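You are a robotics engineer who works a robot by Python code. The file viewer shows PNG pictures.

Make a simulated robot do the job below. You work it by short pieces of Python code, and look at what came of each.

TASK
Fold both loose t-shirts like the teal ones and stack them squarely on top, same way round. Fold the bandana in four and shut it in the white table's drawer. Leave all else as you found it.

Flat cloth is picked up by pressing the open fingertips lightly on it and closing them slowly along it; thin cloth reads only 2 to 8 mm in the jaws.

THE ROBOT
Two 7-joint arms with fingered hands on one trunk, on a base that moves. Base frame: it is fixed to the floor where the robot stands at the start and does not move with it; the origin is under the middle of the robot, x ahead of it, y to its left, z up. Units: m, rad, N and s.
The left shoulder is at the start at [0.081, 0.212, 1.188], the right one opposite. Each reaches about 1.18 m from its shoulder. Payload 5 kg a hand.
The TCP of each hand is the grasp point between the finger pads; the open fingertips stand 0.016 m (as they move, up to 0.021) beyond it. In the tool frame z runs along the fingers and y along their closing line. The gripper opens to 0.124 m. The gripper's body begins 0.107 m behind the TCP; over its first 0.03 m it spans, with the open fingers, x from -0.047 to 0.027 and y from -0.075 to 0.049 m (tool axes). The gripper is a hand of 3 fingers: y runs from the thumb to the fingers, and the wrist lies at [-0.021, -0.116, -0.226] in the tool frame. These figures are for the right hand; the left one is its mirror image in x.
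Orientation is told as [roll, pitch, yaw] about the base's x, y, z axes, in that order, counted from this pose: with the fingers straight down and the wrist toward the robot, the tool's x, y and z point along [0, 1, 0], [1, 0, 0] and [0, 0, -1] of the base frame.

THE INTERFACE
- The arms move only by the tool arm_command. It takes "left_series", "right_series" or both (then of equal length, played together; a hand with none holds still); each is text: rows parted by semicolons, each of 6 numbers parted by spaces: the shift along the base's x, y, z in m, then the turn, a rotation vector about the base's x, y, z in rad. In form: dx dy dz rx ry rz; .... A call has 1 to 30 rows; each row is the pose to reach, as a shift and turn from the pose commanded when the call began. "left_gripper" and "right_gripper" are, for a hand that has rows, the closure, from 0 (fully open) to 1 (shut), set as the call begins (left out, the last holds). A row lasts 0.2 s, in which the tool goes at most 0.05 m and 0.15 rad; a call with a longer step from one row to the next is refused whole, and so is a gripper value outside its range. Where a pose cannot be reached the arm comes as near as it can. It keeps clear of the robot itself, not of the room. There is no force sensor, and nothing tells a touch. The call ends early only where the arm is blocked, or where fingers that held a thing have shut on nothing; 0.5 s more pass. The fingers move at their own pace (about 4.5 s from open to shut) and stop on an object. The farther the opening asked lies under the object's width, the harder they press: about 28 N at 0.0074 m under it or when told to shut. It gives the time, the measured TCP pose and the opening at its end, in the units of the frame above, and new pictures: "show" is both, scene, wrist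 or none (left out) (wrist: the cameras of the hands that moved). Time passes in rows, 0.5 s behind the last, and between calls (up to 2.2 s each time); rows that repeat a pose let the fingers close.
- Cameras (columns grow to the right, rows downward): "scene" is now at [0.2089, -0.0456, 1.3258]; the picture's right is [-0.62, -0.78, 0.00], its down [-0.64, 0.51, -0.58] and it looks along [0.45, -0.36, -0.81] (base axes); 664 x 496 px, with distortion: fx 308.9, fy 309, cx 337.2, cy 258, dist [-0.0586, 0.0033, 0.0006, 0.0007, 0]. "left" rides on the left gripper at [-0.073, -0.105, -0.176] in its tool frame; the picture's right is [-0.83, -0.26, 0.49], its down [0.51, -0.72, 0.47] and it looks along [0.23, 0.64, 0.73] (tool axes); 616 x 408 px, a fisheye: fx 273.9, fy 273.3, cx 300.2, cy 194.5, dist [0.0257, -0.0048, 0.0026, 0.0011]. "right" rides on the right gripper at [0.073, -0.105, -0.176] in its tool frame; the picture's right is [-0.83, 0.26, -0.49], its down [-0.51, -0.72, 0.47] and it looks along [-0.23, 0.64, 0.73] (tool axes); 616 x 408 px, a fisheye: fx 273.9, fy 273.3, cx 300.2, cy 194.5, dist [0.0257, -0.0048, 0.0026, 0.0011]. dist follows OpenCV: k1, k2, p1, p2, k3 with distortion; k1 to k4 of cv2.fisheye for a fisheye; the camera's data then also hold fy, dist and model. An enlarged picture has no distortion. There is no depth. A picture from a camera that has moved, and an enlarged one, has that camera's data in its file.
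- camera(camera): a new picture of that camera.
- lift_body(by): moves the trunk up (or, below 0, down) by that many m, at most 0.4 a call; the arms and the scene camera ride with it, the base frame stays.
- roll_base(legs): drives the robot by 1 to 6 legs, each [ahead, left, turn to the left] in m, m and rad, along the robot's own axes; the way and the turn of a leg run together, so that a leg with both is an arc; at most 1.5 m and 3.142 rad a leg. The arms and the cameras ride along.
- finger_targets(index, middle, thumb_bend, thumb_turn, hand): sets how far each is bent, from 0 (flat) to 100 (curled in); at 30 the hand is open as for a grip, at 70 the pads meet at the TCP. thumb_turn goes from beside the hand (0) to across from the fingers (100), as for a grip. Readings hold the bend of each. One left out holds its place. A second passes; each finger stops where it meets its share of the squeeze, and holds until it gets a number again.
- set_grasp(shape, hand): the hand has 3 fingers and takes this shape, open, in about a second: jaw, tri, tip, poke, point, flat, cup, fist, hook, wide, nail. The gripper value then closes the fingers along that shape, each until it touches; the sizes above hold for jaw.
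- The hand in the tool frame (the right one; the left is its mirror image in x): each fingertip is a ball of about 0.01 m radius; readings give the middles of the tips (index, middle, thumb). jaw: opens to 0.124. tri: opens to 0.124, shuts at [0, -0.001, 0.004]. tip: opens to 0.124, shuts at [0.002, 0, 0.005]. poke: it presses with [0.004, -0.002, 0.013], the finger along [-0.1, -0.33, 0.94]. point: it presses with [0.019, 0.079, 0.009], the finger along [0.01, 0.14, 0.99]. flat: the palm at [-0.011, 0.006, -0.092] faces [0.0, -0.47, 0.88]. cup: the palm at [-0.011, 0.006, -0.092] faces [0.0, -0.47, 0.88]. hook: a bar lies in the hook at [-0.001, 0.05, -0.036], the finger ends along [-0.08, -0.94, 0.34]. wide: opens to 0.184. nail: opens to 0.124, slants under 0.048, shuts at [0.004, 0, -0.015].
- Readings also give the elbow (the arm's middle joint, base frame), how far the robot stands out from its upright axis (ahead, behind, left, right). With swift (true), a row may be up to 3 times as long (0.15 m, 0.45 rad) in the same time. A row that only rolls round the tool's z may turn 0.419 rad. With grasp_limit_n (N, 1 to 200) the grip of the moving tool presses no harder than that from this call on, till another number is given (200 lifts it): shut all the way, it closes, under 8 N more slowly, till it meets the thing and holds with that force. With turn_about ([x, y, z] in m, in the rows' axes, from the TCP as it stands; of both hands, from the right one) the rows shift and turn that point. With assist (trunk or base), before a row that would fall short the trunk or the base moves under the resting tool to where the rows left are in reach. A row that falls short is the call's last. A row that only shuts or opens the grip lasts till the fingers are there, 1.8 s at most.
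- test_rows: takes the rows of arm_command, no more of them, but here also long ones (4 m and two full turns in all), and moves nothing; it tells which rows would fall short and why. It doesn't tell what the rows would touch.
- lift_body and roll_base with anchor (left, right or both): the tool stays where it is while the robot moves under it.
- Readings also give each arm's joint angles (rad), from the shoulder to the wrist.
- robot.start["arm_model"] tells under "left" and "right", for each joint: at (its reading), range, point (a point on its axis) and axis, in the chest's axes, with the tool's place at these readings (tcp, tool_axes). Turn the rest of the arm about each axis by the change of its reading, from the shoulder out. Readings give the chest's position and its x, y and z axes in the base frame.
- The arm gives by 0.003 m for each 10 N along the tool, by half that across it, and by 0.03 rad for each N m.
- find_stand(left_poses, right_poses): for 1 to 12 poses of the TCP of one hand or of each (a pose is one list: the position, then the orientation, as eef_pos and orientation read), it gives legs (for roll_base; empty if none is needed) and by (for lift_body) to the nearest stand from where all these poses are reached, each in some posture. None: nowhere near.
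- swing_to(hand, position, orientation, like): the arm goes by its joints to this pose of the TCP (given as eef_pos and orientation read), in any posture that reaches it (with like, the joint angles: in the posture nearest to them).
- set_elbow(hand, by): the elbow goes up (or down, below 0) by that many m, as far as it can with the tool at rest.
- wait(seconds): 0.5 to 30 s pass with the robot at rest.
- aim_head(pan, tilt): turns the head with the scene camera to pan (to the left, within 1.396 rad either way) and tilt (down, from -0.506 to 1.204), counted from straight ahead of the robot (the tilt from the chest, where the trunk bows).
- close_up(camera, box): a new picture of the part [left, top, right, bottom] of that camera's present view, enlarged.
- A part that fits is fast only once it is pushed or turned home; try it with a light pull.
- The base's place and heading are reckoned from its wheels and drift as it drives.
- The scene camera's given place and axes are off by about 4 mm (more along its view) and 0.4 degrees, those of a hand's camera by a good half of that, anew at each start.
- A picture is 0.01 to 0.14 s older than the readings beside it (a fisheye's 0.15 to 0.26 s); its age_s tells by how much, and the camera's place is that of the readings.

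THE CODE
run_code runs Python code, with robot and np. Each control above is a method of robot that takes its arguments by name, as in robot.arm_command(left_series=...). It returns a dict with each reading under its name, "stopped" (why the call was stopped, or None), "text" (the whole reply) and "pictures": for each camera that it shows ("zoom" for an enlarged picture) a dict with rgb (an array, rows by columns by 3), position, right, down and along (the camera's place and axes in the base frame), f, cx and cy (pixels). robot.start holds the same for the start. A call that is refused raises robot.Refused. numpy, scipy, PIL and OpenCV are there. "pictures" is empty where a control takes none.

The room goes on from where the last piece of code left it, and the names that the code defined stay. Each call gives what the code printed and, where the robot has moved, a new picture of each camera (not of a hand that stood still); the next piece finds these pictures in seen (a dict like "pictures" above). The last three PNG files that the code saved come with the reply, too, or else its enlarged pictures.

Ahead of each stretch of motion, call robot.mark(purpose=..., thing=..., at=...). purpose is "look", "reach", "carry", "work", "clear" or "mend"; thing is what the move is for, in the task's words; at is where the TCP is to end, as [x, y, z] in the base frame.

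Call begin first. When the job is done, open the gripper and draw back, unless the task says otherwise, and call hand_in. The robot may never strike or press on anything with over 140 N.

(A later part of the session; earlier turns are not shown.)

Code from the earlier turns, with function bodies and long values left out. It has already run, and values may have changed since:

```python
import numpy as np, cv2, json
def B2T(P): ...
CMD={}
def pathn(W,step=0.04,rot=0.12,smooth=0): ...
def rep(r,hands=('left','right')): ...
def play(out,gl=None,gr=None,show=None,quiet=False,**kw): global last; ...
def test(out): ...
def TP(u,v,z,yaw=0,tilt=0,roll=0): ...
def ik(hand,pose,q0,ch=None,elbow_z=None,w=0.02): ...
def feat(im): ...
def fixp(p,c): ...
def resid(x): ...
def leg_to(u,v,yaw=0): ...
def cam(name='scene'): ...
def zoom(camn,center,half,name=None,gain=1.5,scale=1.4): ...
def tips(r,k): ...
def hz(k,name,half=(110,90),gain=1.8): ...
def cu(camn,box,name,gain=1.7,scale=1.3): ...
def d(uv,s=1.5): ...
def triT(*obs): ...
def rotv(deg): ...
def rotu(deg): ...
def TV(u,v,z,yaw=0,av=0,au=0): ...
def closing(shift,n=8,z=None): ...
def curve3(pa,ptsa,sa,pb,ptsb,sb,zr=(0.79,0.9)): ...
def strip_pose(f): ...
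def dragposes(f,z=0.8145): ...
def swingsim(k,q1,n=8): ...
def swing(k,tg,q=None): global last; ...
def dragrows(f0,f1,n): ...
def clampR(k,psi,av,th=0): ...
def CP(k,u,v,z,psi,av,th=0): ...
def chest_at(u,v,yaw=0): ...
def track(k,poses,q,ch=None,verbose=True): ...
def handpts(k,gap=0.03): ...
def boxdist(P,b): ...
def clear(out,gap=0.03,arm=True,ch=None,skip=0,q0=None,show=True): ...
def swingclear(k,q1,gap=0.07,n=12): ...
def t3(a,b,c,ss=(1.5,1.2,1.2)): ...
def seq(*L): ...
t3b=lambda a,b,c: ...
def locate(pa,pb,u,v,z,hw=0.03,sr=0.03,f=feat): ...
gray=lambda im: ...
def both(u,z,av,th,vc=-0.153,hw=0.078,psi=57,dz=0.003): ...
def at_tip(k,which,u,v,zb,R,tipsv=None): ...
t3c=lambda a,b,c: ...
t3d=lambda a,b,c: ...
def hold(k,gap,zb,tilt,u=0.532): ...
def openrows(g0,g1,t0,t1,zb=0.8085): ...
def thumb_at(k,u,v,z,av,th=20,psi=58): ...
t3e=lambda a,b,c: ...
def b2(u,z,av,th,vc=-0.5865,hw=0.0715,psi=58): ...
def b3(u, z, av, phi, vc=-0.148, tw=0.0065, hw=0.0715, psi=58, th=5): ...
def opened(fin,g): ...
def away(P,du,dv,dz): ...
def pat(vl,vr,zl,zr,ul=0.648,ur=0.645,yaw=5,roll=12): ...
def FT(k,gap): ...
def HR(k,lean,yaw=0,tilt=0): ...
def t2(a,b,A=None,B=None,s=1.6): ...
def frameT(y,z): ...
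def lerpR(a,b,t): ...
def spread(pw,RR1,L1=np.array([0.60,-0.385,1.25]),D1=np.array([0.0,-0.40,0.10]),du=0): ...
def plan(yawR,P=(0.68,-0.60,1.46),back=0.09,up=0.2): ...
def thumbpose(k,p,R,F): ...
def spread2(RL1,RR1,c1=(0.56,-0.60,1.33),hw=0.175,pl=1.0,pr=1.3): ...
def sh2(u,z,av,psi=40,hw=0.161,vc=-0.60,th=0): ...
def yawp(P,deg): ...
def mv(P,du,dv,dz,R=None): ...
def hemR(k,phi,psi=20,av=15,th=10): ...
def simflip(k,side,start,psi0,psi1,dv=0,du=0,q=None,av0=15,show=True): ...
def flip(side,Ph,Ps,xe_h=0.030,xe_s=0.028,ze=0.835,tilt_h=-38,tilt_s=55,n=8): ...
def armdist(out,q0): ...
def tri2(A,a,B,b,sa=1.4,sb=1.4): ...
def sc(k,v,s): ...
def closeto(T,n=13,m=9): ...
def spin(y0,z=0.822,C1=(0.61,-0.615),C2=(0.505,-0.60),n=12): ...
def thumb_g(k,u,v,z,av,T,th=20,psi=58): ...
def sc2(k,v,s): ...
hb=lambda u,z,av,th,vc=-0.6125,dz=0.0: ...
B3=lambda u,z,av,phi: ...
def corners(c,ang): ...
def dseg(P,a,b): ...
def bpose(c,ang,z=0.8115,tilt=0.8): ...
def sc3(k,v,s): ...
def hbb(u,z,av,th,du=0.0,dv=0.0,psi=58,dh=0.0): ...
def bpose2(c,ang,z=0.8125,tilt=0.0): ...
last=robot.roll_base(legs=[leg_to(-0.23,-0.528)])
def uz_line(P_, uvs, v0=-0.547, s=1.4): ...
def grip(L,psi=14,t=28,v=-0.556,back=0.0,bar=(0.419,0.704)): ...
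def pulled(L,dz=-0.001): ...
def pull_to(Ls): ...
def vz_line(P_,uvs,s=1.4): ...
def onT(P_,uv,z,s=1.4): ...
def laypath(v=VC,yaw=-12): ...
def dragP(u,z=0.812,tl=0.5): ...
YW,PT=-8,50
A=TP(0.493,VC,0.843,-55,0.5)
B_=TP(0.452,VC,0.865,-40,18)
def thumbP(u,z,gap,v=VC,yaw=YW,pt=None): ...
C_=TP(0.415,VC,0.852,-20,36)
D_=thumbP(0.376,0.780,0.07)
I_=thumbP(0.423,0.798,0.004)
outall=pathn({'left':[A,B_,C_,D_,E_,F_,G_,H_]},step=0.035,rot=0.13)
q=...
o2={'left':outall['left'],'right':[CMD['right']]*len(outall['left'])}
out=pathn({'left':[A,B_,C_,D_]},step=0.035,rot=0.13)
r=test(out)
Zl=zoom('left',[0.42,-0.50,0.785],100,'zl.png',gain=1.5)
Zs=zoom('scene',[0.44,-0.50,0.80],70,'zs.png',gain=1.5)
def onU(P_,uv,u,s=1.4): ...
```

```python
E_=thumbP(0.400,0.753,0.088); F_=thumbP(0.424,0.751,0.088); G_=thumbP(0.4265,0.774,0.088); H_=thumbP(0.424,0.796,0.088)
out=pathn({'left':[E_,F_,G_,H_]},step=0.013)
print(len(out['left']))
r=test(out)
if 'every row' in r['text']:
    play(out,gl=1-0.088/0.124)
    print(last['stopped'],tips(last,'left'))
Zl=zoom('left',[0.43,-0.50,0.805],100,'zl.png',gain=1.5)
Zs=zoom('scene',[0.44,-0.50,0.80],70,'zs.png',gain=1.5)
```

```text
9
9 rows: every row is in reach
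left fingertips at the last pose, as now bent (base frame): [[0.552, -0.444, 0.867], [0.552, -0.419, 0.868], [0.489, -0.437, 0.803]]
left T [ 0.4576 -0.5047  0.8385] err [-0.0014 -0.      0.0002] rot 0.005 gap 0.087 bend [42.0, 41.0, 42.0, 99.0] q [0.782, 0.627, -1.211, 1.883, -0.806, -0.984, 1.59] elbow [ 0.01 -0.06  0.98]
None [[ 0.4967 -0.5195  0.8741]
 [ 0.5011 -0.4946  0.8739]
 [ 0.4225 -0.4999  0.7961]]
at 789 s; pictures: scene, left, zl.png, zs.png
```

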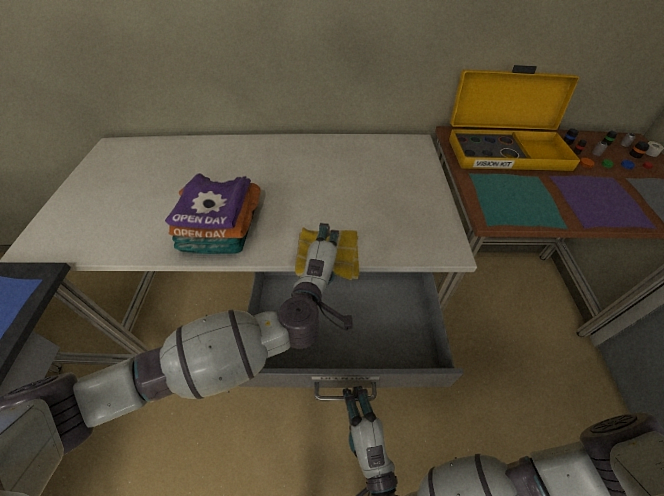

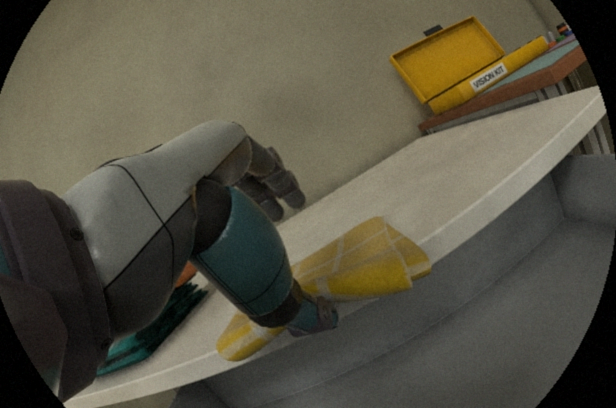

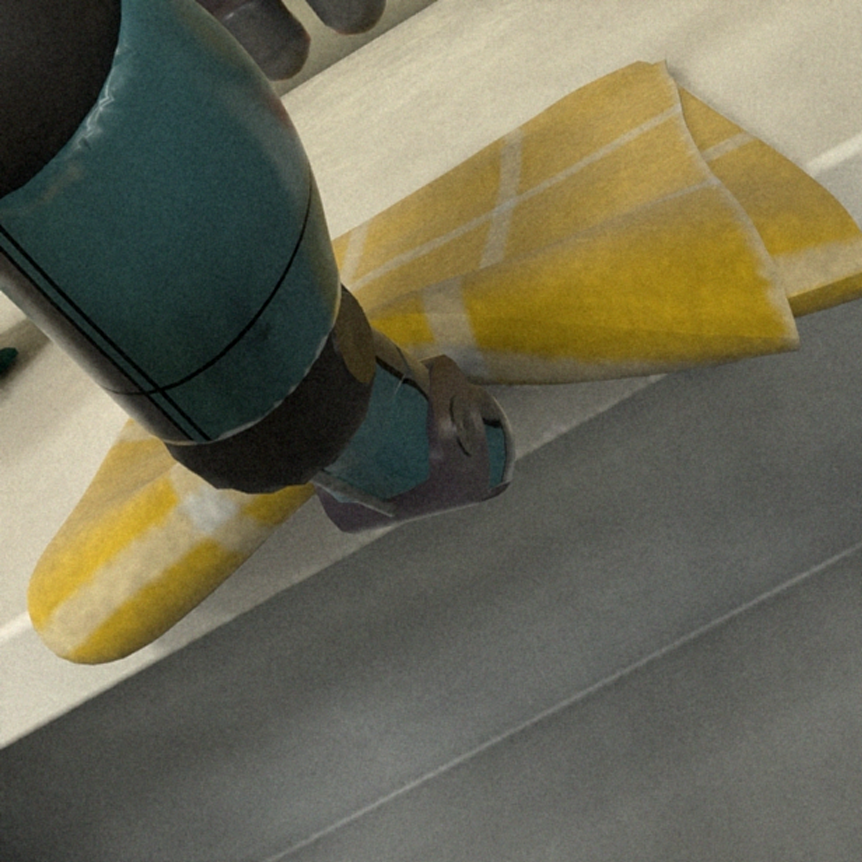

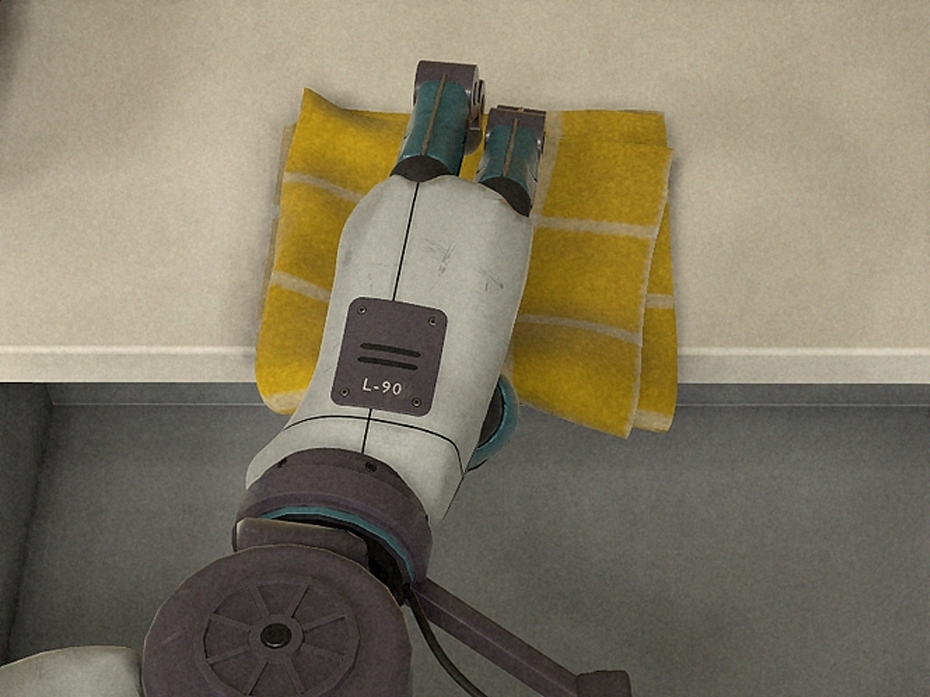

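```python
I_=thumbP(0.4255,0.7975,0.004)
out=closeto({'left':I_},n=19,m=16)
print([np.round(B2T(P[0]),4) for P in out['left']][::3])
r=test(out)
if 'every row' in r['text']:
    play(out,gl=1.0)
    print(last['stopped'],tips(last,'left'))
Zl=zoom('left',[0.43,-0.50,0.805],100,'zl.png',gain=1.5)
Zs=zoom('scene',[0.44,-0.50,0.80],70,'zs.png',gain=1.5)
```

```text
[array([ 0.4573, -0.5047,  0.8365]), array([ 0.4521, -0.5039,  0.8313]), array([ 0.447 , -0.5031,  0.826 ]), array([ 0.4419, -0.5024,  0.8207]), array([ 0.4367, -0.5016,  0.8154]), array([ 0.4316, -0.5009,  0.8101]), array([ 0.4316, -0.5009,  0.8102])]
19 rows: every row is in reach
left fingertips at the last pose, as now bent (base frame): [[0.531, -0.445, 0.846], [0.53, -0.42, 0.846], [0.455, -0.438, 0.769]]
left T [ 0.4304 -0.5007  0.8121] err [-0.0012 -0.0001  0.0019] rot 0.006 gap 0.0 bend [70.0, 71.0, 70.0, 100.0] q [0.728, 0.635, -1.227, 1.878, -0.888, -0.991, 1.642] elbow [-0.01 -0.06  0.97]
None [[ 0.435  -0.5106  0.8117]
 [ 0.4382 -0.4862  0.8112]
 [ 0.4247 -0.4994  0.7989]]
at 793 s; pictures: scene, left, zl.png, zs.png
```

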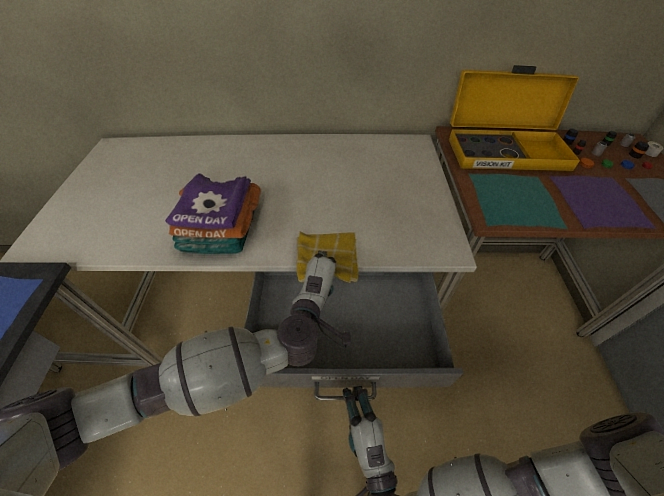

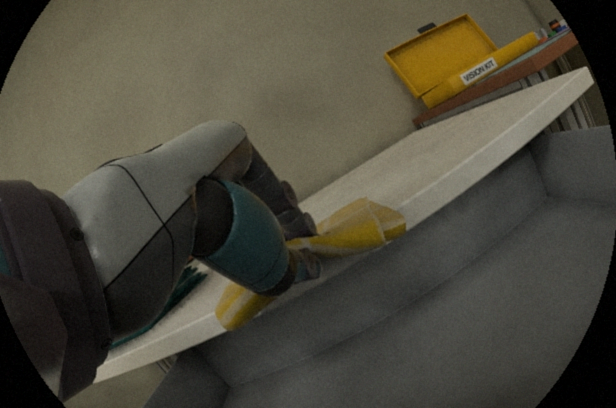

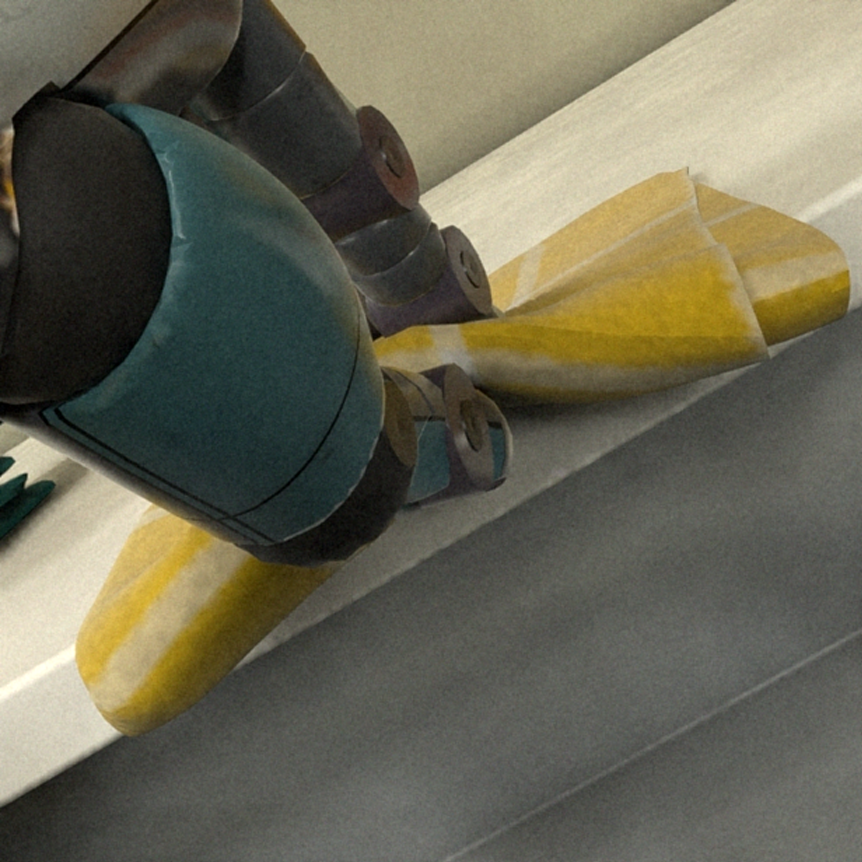

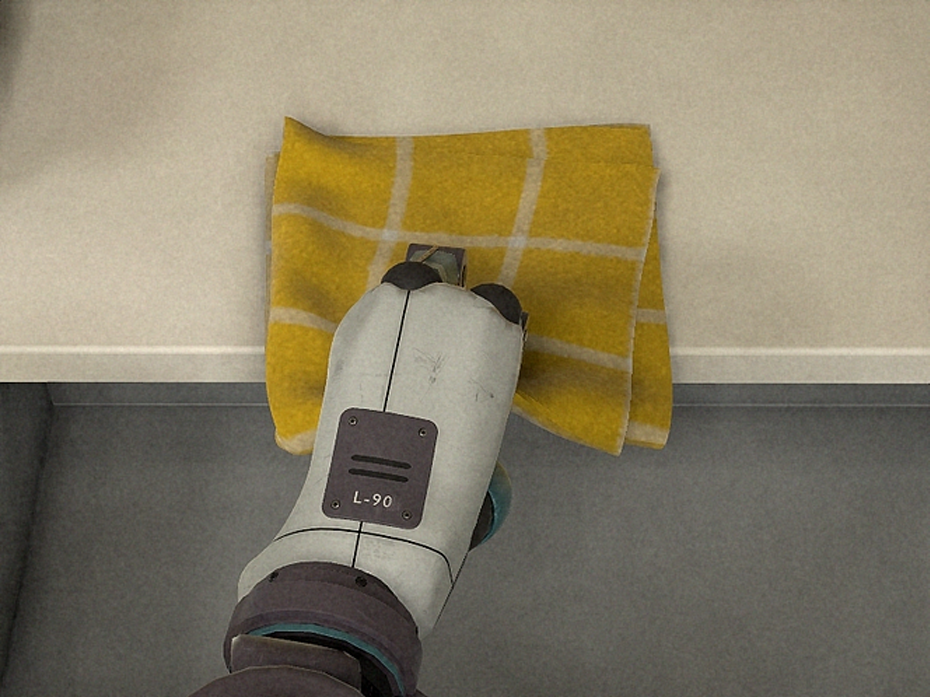

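```python
V2=-0.505
LP=[TP(0.408,-0.501,0.812,YW,45),TP(0.384,-0.502,0.793,YW,40),TP(0.360,-0.503,0.758,YW,32),TP(0.336,-0.504,0.720,YW,22),TP(0.310,V2,0.700,YW,15),TP(0.283,V2,0.694,YW,9)]
out=pathn({'left':LP},step=0.018,rot=0.07)
print(len(out['left']))
clear(out,gap=0.004)
for i,P in enumerate(LP):
    clear({'left':[P]},gap=0.004)
clear({'left':[LP[-1]]},gap=0.04)
o2={'left':out['left'],'right':[CMD['right']]*len(out['left'])}
armdist(o2,{k:np.array(last[k+'_joint angles']) for k in ('left','right')})
r=test(out)
```

```text
14
left clear {'table': (0.008, 0, 1), 'dfront': (0.025, 13, 9), 'dfloor': (0.007, 13, 2)} ik worst 0.0 q end [ 0.72  0.65 -1.31  1.99 -0.2  -1.18  1.32]
left clear {'table': (0.015, 0, 1)} ik worst 0.0 q end [ 0.7   0.65 -1.23  1.92 -0.88 -1.02  1.62]
left clear {'table': (0.032, 0, 1)} ik worst 0.0 q end [ 0.69  0.66 -1.25  1.95 -0.79 -1.05  1.57]
left clear {'dfront': (0.047, 0, 12)} ik worst 0.0 q end [ 0.7   0.66 -1.28  1.96 -0.64 -1.07  1.5 ]
left clear {'dfront': (0.034, 0, 12), 'dfloor': (0.031, 0, 2)} ik worst 0.0 q end [ 0.72  0.65 -1.3   1.95 -0.44 -1.1   1.43]
left clear {'dfront': (0.026, 0, 12), 'dfloor': (0.012, 0, 2)} ik worst 0.0 q end [ 0.73  0.65 -1.32  1.96 -0.31 -1.14  1.38]
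left clear {'dfront': (0.025, 0, 9), 'dfloor': (0.007, 0, 2)} ik worst 0.0 q end [ 0.74  0.66 -1.33  1.99 -0.2  -1.19  1.34]
left clear {'dfront': (0.025, 0, 9), 'dfloor': (0.004, 0, 2)} ik worst 0.0 q end [ 0.74  0.66 -1.33  1.99 -0.2  -1.19  1.34]
arm distance (0.063, 13)
14 rows: every row is in reach
left fingertips at the last pose, as now bent (base frame): [[0.349, -0.475, 0.691], [0.347, -0.451, 0.69], [0.332, -0.467, 0.689]]
at 793 s; pictures: scene
```

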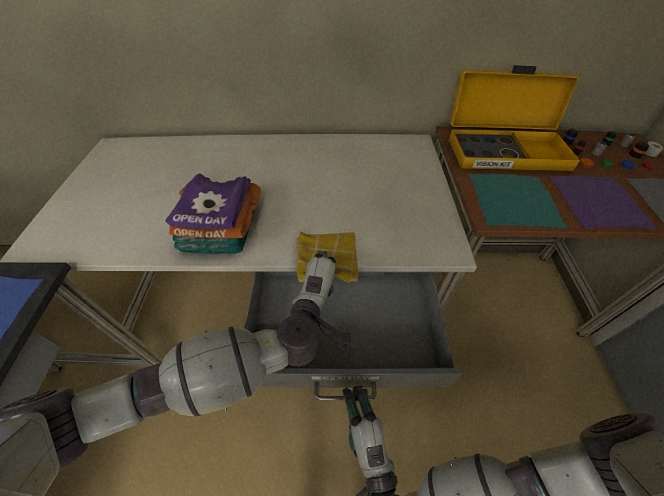

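```python
robot.mark(purpose='carry',thing='the folded bandana',at=[float(x) for x in LP[-1][0]])
out=pathn({'left':LP[:3]},step=0.016,rot=0.07)
play(out)
print(last['stopped'],tips(last,'left'))
Zl=zoom('left',[0.39,-0.50,0.76],120,'zl.png',gain=1.6)
Zs=zoom('scene',[0.41,-0.50,0.77],80,'zs.png',gain=1.6)
```

```text
left T [ 0.3589 -0.5032  0.7584] err [-0.0011 -0.0004  0.0004] rot 0.005 gap 0.0 bend [70.0, 71.0, 70.0, 100.0] q [0.681, 0.656, -1.257, 1.962, -0.649, -1.061, 1.496] elbow [-0.03 -0.05  0.97]
None [[ 0.3631 -0.513   0.7566]
 [ 0.3653 -0.4885  0.7554]
 [ 0.3509 -0.5028  0.7488]]
at 796 s; pictures: scene, left, zl.png, zs.png
```

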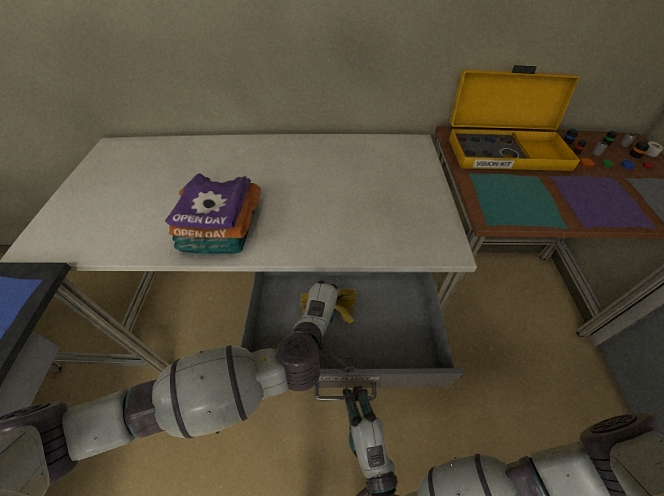

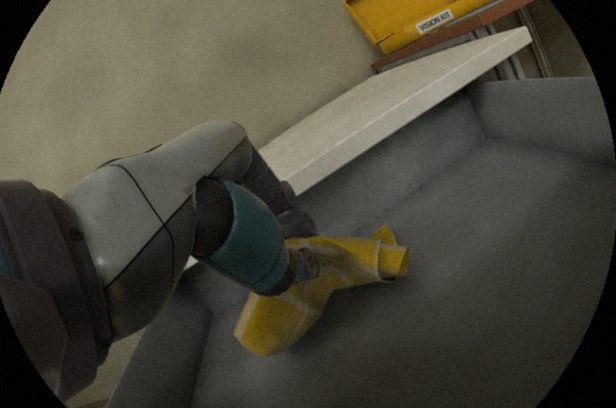

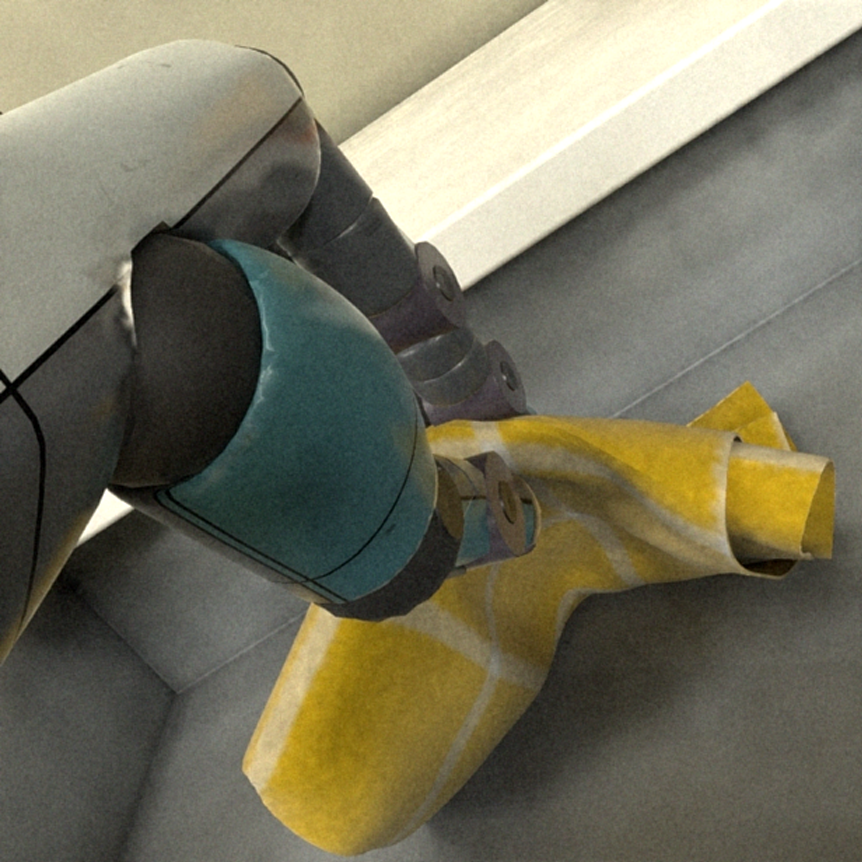

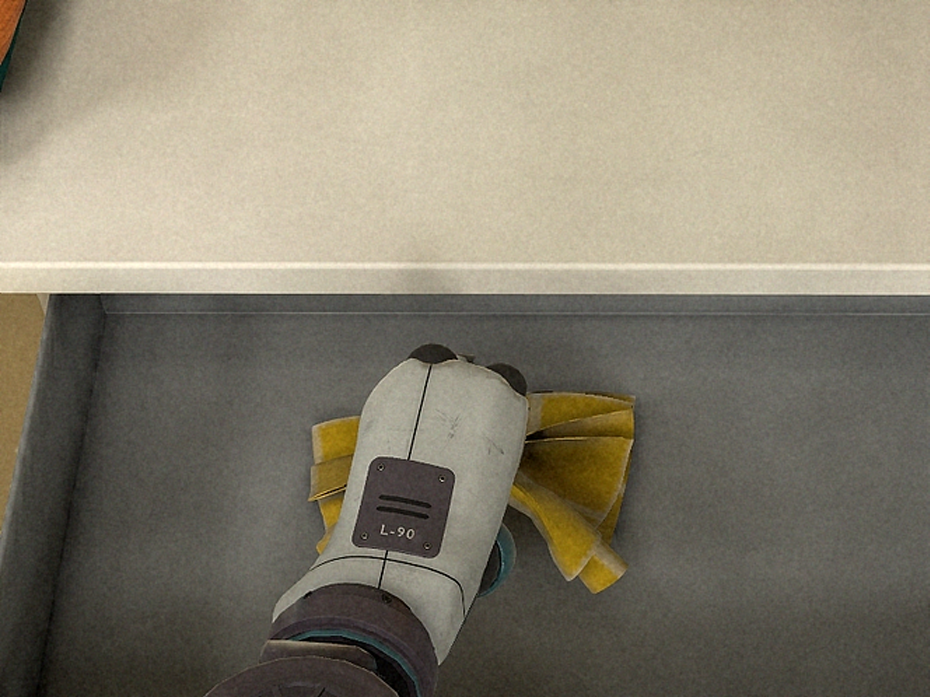

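```python
Zs=zoom('scene',[0.39,-0.51,0.69],42,'zs.png',gain=2.2)
Zl=zoom('left',[0.38,-0.53,0.70],70,'zl.png',gain=2.0)
for uv in [(790,205),(790,305),(160,280),(150,440)]:
    print(uv,onT(Zs,uv,0.672))
```

```text
(790, 205) [ 0.4464 -0.5995  0.672 ]
(790, 305) [ 0.4141 -0.5981  0.672 ]
(160, 280) [ 0.4217 -0.4243  0.672 ]
(150, 440) [ 0.3722 -0.4251  0.672 ]
at 796 s; pictures: zs.png, zl.png
```

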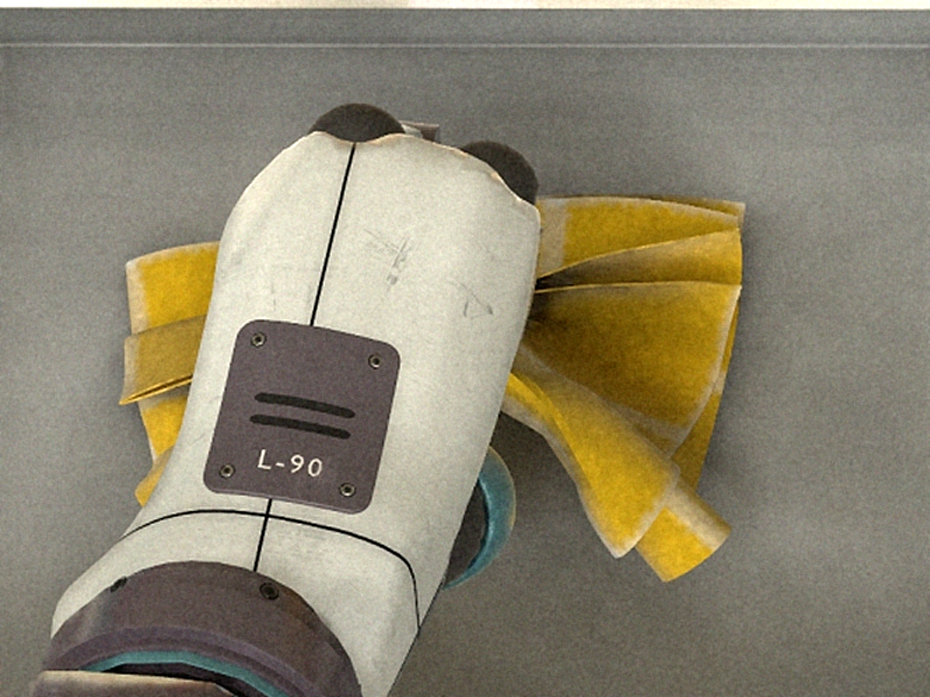

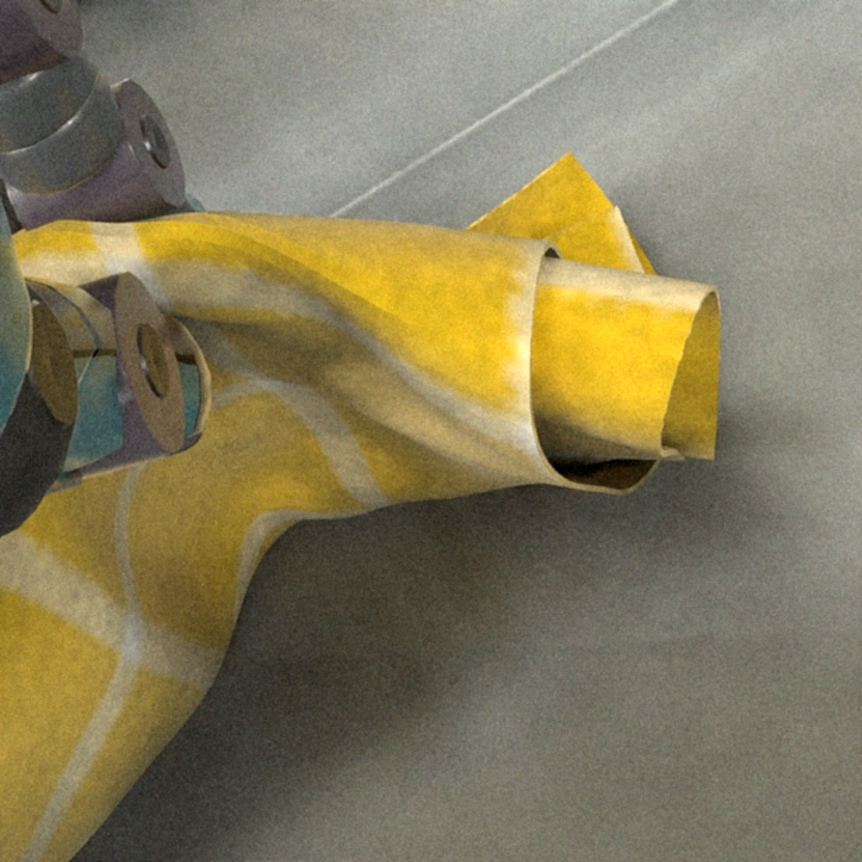

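```python
LP2=[TP(0.336,-0.504,0.744,YW,26),TP(0.312,-0.505,0.723,YW,17),TP(0.291,-0.506,0.704,YW,10),TP(0.274,-0.506,0.695,YW,6)]
out=pathn({'left':LP2},step=0.016,rot=0.07)
print(len(out['left'])); clear(out,gap=0.004); clear({'left':[LP2[-1]]},gap=0.05)
o2={'left':out['left'],'right':[CMD['right']]*len(out['left'])}
armdist(o2,{k:np.array(last[k+'_joint angles']) for k in ('left','right')})
r=test(out)
if 'every row' in r['text']:
    play(out)
    print(last['stopped'],tips(last,'left'))
Zl=zoom('left',[0.32,-0.52,0.68],120,'zl.png',gain=2.0)
Zs=zoom('scene',[0.34,-0.51,0.68],55,'zs.png',gain=2.0)
```

```text
9
left clear {'dfront': (0.024, 8, 9), 'dfloor': (0.009, 8, 2)} ik worst 0.0 q end [ 0.72  0.65 -1.29  2.   -0.14 -1.21  1.28]
left clear {'dfront': (0.024, 0, 9), 'dfloor': (0.006, 0, 2)} ik worst 0.0 q end [ 0.72  0.65 -1.3   2.   -0.13 -1.21  1.29]
arm distance (0.068, 8)
9 rows: every row is in reach
left fingertips at the last pose, as now bent (base frame): [[0.34, -0.478, 0.691], [0.338, -0.454, 0.691], [0.324, -0.469, 0.691]]
left T [ 0.2726 -0.5064  0.6957] err [-0.0014 -0.0006  0.0007] rot 0.002 gap 0.0 bend [70.0, 71.0, 70.0, 100.0] q [0.719, 0.649, -1.297, 2.007, -0.134, -1.218, 1.283] elbow [-0.01 -0.05  0.97]
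None [[ 0.2755 -0.516   0.6916]
 [ 0.2772 -0.4913  0.6911]
 [ 0.2612 -0.5055  0.6906]]
at 798 s; pictures: scene, left, zl.png, zs.png
```

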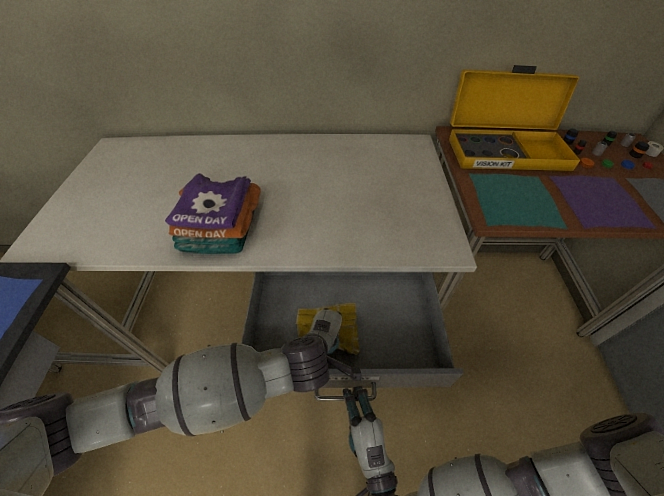

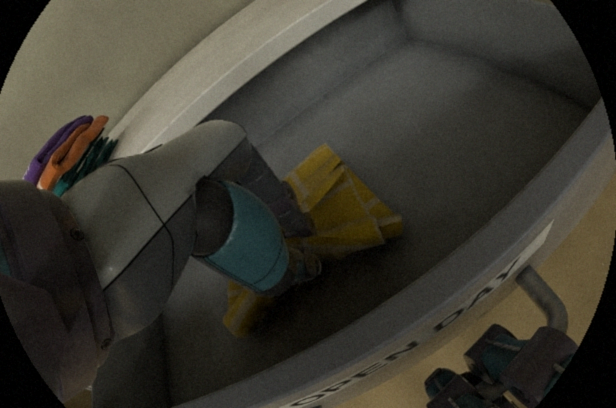

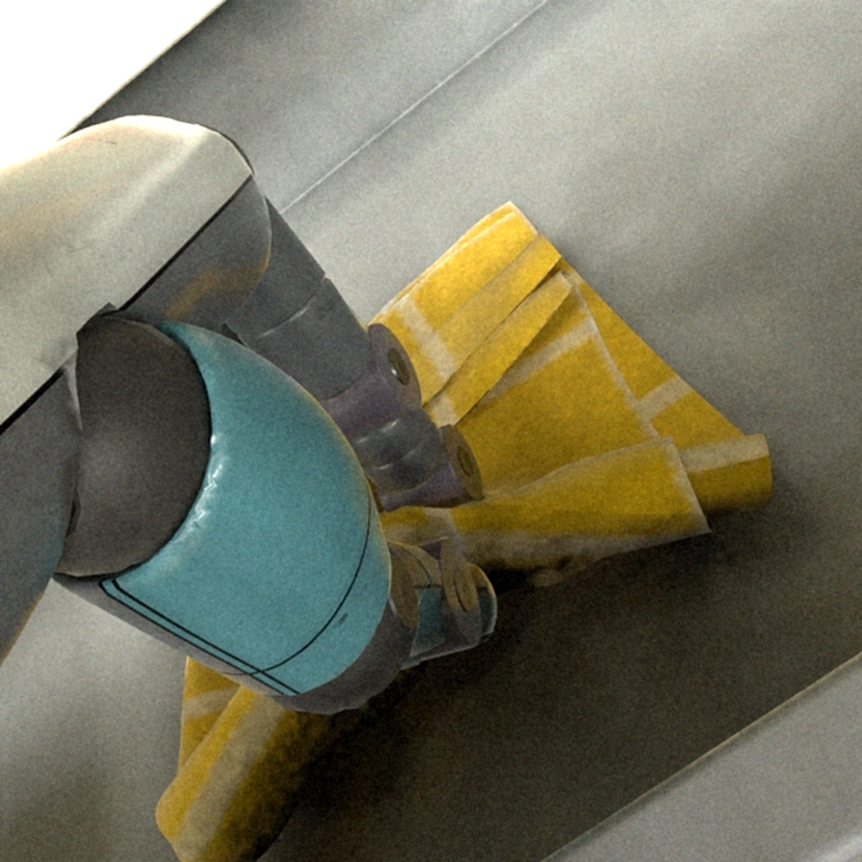

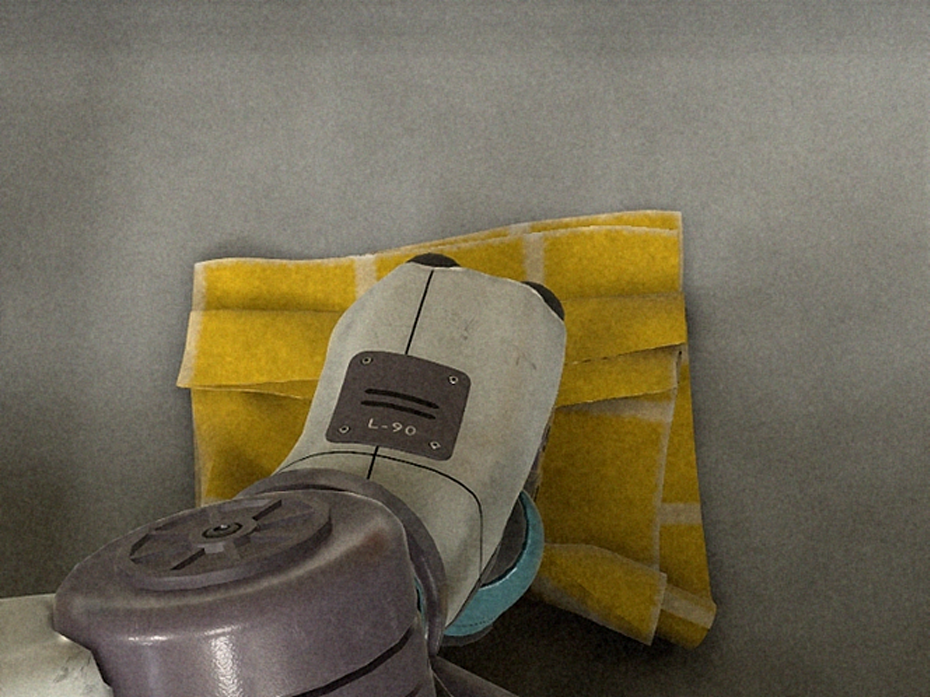

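```python
Zl2=zoom('left',[0.37,-0.56,0.68],36,'zl.png',gain=2.2)
Zs2=zoom('scene',[0.37,-0.56,0.68],22,'zs.png',gain=2.2)
Zs3=zoom('scene',[0.36,-0.44,0.68],22,'zs3.png',gain=2.2)
for nm,a,b in [('bottom far right',(680,212),(511,202)),('2nd flap corner',(684,343),(560,256)),('top flap corner',(676,388),(572,283)),('fold corner outer',(654,645),(709,532))]:
    print(nm,tri2(Zs,a,Zl,b))
```

```text
bottom far right (array([ 0.403 , -0.5819,  0.6646]), array([0.0011, 0.0011]))
2nd flap corner (array([ 0.3418, -0.5804,  0.6826]), array([0.0011, 0.0011]))
top flap corner (array([ 0.3218, -0.577 ,  0.6893]), array([0.0008, 0.0008]))
fold corner outer (array([ 0.2295, -0.5657,  0.7008]), array([0.0018, 0.0018]))
at 798 s; pictures: zl.png, zs.png, zs3.png
```

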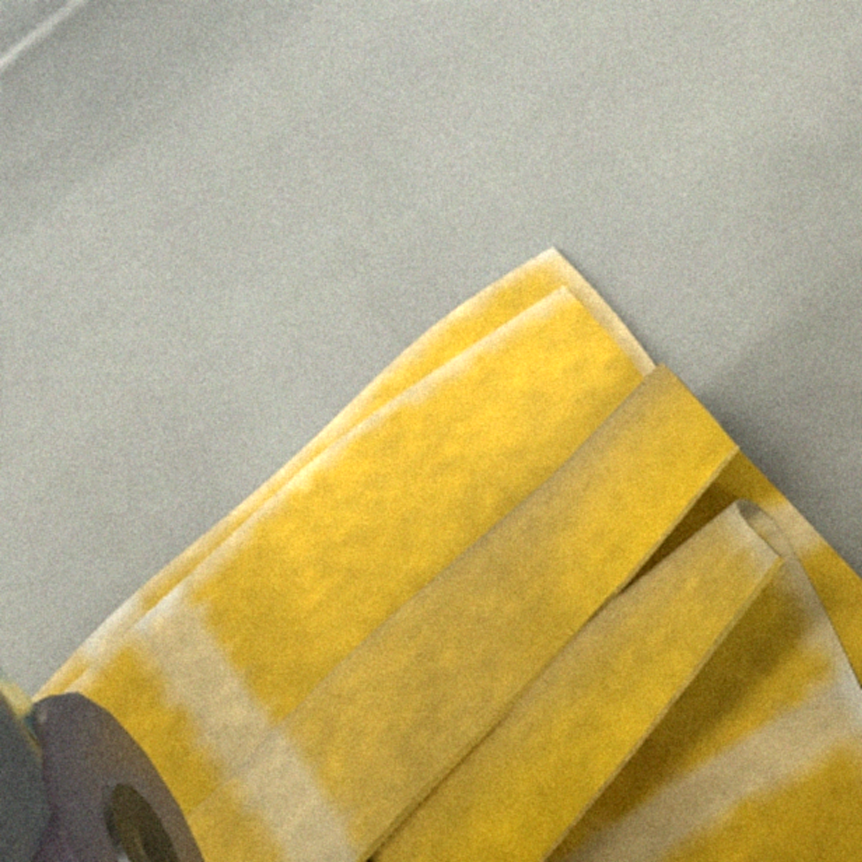

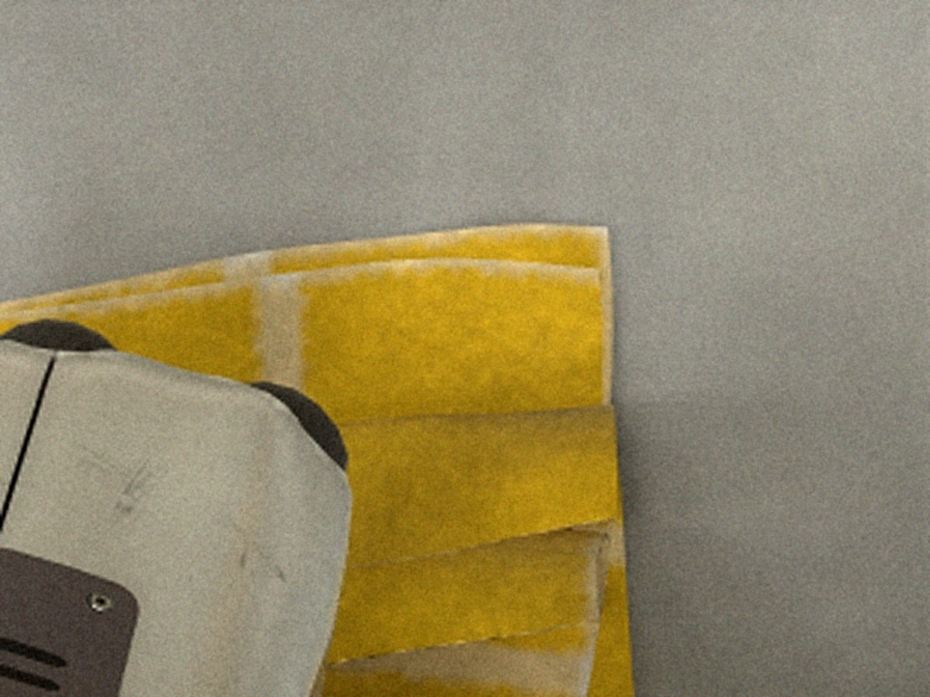

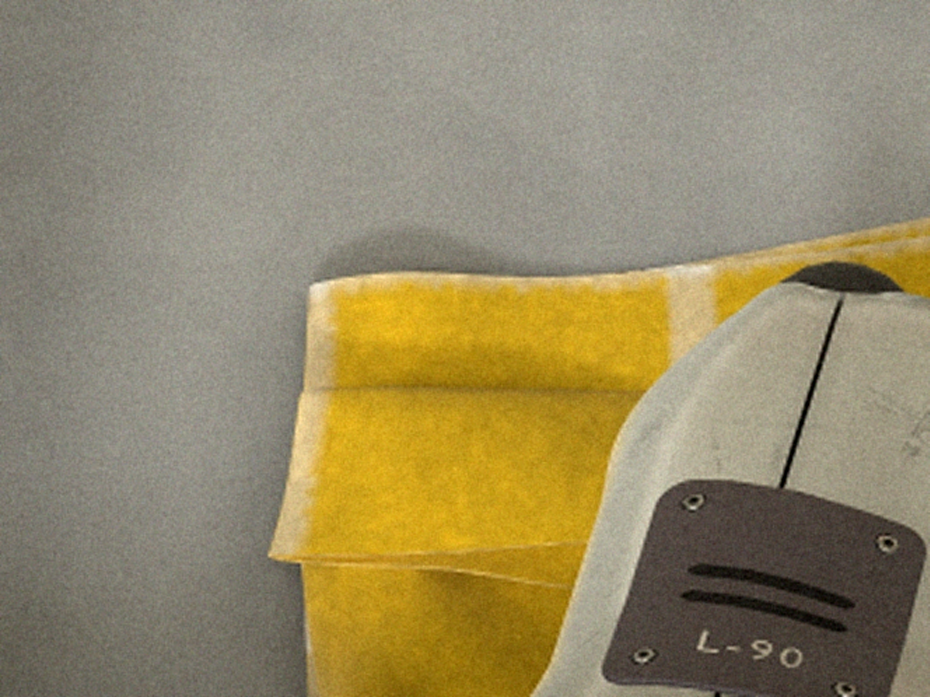

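```python
for z in (0.68,0.69):
    print(z,'Zl top flap',onT(Zl,(452,426),z),'2nd flap',onT(Zl,(428,405),z))
    print(z,'Zs left corner',onT(Zs,(178,385),z),'top flap L',onT(Zs,(310,399),z),'2nd L',onT(Zs,(315,380),z),'top flap R',onT(Zs,(556,406),z),'2nd R',onT(Zs,(564,366),z))
print('hinge',onT(Zs,(192,311),0.672),onT(Zs,(340,313),0.672),onT(Zs,(565,299),0.672),onT(Zs,(682,293),0.672))
print('far',onT(Zs,(196,263),0.668),onT(Zs,(360,255),0.668),onT(Zs,(680,212),0.668))
print(tri2(Zs2,(607,228),Zl2,(553,249)),tri2(Zs2,(613,406),Zl2,(663,366)),tri2(Zs2,(616,520),Zl2,(738,446)))
P_,rad_=handpts('left',0.08)
for a,b in zip(P_,rad_): print(np.round(a,3),b)
```

```text
0.68 Zl top flap [ 0.314  -0.5248  0.68  ] 2nd flap [ 0.327  -0.5214  0.68  ]
0.68 Zs left corner [ 0.3271 -0.41    0.68  ] top flap L [ 0.3221 -0.4549  0.68  ] 2nd L [ 0.329  -0.4562  0.68  ] top flap R [ 0.3197 -0.5378  0.68  ] 2nd R [ 0.3344 -0.5406  0.68  ]
0.69 Zl top flap [ 0.3042 -0.5269  0.69  ] 2nd flap [ 0.3165 -0.5237  0.69  ]
0.69 Zs left corner [ 0.3222 -0.4114  0.69  ] top flap L [ 0.3172 -0.4558  0.69  ] 2nd L [ 0.3241 -0.4571  0.69  ] top flap R [ 0.3149 -0.5377  0.69  ] 2nd R [ 0.3294 -0.5404  0.69  ]
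hinge [ 0.3591 -0.4112  0.672 ] [ 0.3584 -0.4628  0.672 ] [ 0.364  -0.5412  0.672 ] [ 0.3664 -0.5822  0.672 ]
far [ 0.38   -0.4105  0.668 ] [ 0.3834 -0.4685  0.668 ] [ 0.401  -0.5828  0.668 ]
(array([ 0.4025, -0.582 ,  0.6654]), array([0.0013, 0.0013])) (array([ 0.3653, -0.5813,  0.6751]), array([0.0012, 0.0012])) (array([ 0.3419, -0.5808,  0.6825]), array([0.0011, 0.0011]))
[-0.009  0.05   0.005] 0.01
[0.016 0.05  0.005] 0.01
[ 0.    -0.05   0.004] 0.01
[-0.011  0.055 -0.035] 0.013
[ 0.02   0.055 -0.035] 0.013
[-0.012  0.045 -0.075] 0.015
[ 0.022  0.045 -0.075] 0.015
[ 0.    -0.053 -0.035] 0.015
[ 0.    -0.055 -0.075] 0.022
[ 0.005 -0.05  -0.115] 0.028
[-0.005  0.02  -0.115] 0.022
[ 0.025  0.02  -0.115] 0.022
[ 0.018 -0.075 -0.17 ] 0.048
[ 0.021 -0.116 -0.226] 0.06
[-0.073 -0.105 -0.176] 0.022
at 798 s; pictures: none, as the robot has not moved
```

```python
REL=TP(0.272,-0.504,0.6935,-4,-4)
clear({'left':[REL]},gap=0.10)
out=closeto({'left':REL},n=17,m=6)
r=test(out)
if 'every row' in r['text']:
    robot.mark(purpose='work',thing="the bandana's turned-back hem",at=[float(x) for x in TP(0.36,-0.504,0.70,-4,-10)[0]])
    play(out,gl=1-0.10/0.124)
    print(last['stopped'],tips(last,'left'))
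Zl=zoom('left',[0.31,-0.52,0.68],120,'zl.png',gain=2.2)
Zs=zoom('scene',[0.33,-0.50,0.68],55,'zs.png',gain=2.0)
```

```text
left clear {'dfront': (0.027, 0, 8), 'dfloor': (0.003, 0, 0)} ik worst 0.0 q end [ 0.76  0.62 -1.26  1.98  0.09 -1.32  1.24]
17 rows: every row is in reach
left fingertips at the last pose, as now bent (base frame): [[0.338, -0.476, 0.69], [0.333, -0.452, 0.69], [0.321, -0.468, 0.692]]
left T [ 0.2704 -0.5042  0.6946] err [-0.0015 -0.0004  0.0006] rot 0.002 gap 0.0994 bend [38.0, 38.0, 38.0, 99.0] q [0.752, 0.614, -1.25, 1.981, 0.084, -1.325, 1.237] elbow [ 0.   -0.07  0.97]
None [[ 0.3283 -0.5175  0.6849]
 [ 0.3304 -0.4924  0.685 ]
 [ 0.2091 -0.4998  0.6964]]
at 802 s; pictures: scene, left, zl.png, zs.png
```

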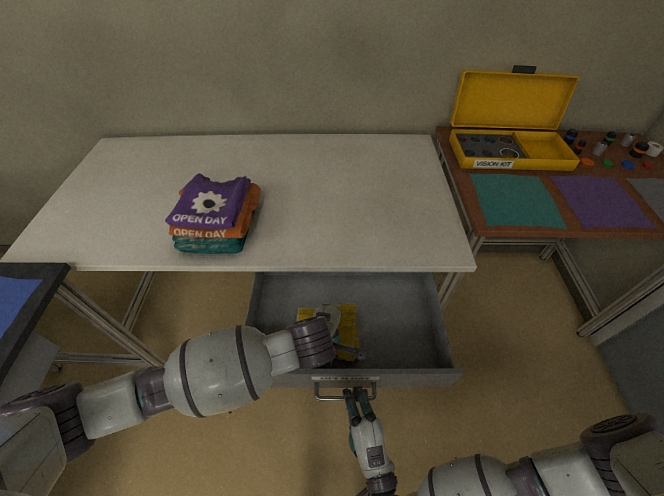

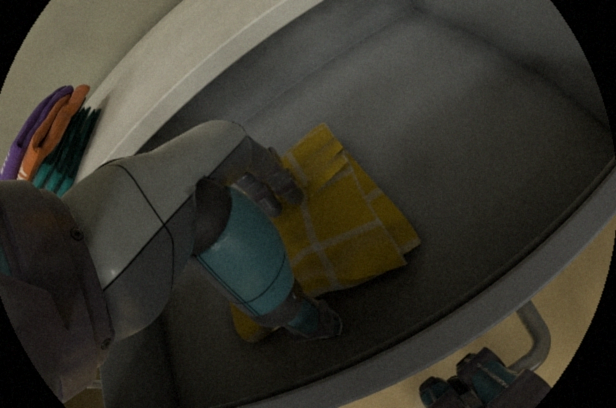

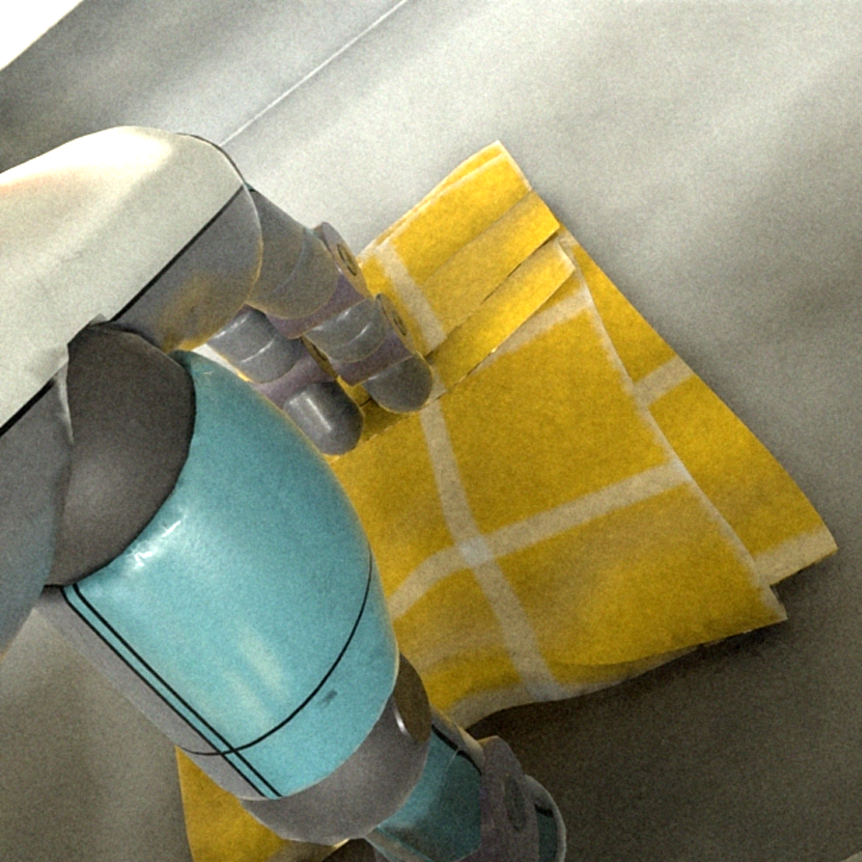

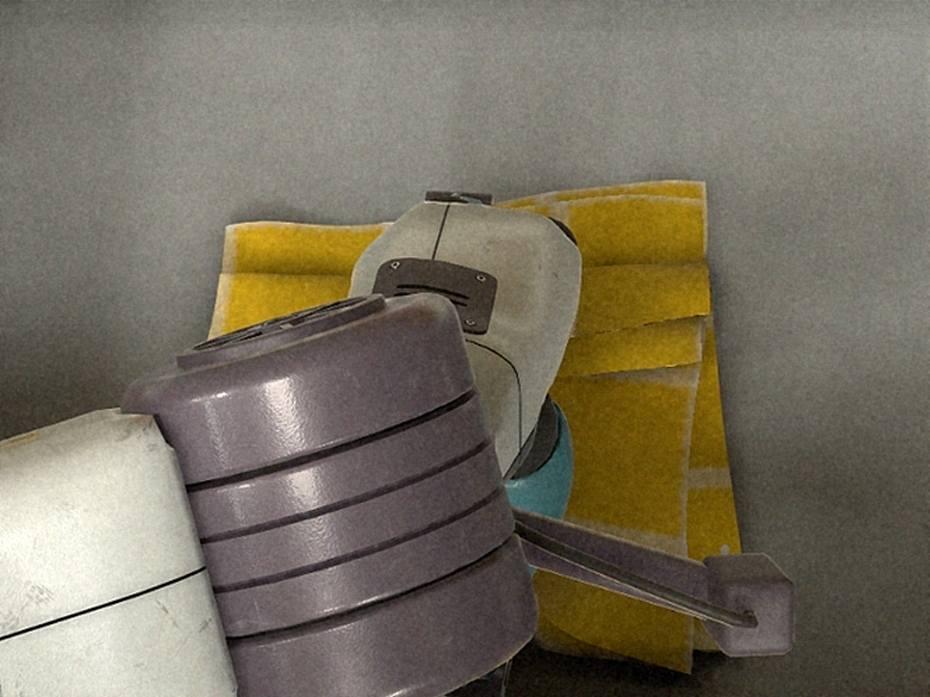

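```python
Zl2=zoom('left',[0.33,-0.515,0.68],36,'zl.png',gain=2.4)
Zl3=zoom('left',[0.24,-0.50,0.68],90,'zl3.png',gain=2.6)
for nm,a,b in [('bottom far right',(706,182),(500,142)),('2nd flap corner',(710,314),(559,228)),('top flap corner',(700,361),(576,266)),('fold corner outer',(692,673),(787,621))]:
    print(nm,tri2(Zs,a,Zl,b))
for uv in [(430,400),(380,430),(340,455),(500,350)]:
    print(uv,onT(Zl,uv,0.676),onT(Zl,uv,0.682))
```

```text
bottom far right (array([ 0.4047, -0.5829,  0.6629]), array([0.0014, 0.0014]))
2nd flap corner (array([ 0.3439, -0.5813,  0.678 ]), array([0.0016, 0.0016]))
top flap corner (array([ 0.3226, -0.5777,  0.6856]), array([0.0007, 0.0007]))
fold corner outer (array([ 0.2162, -0.571 ,  0.6883]), array([0.0013, 0.0013]))
(430, 400) [ 0.32   -0.5218  0.676 ] [ 0.3155 -0.5232  0.682 ]
(380, 430) [ 0.3212 -0.5042  0.676 ] [ 0.3167 -0.5062  0.682 ]
(340, 455) [ 0.3219 -0.4896  0.676 ] [ 0.3174 -0.4921  0.682 ]
(500, 350) [ 0.3207 -0.5466  0.676 ] [ 0.3162 -0.5473  0.682 ]
at 802 s; pictures: zl.png, zl3.png
```

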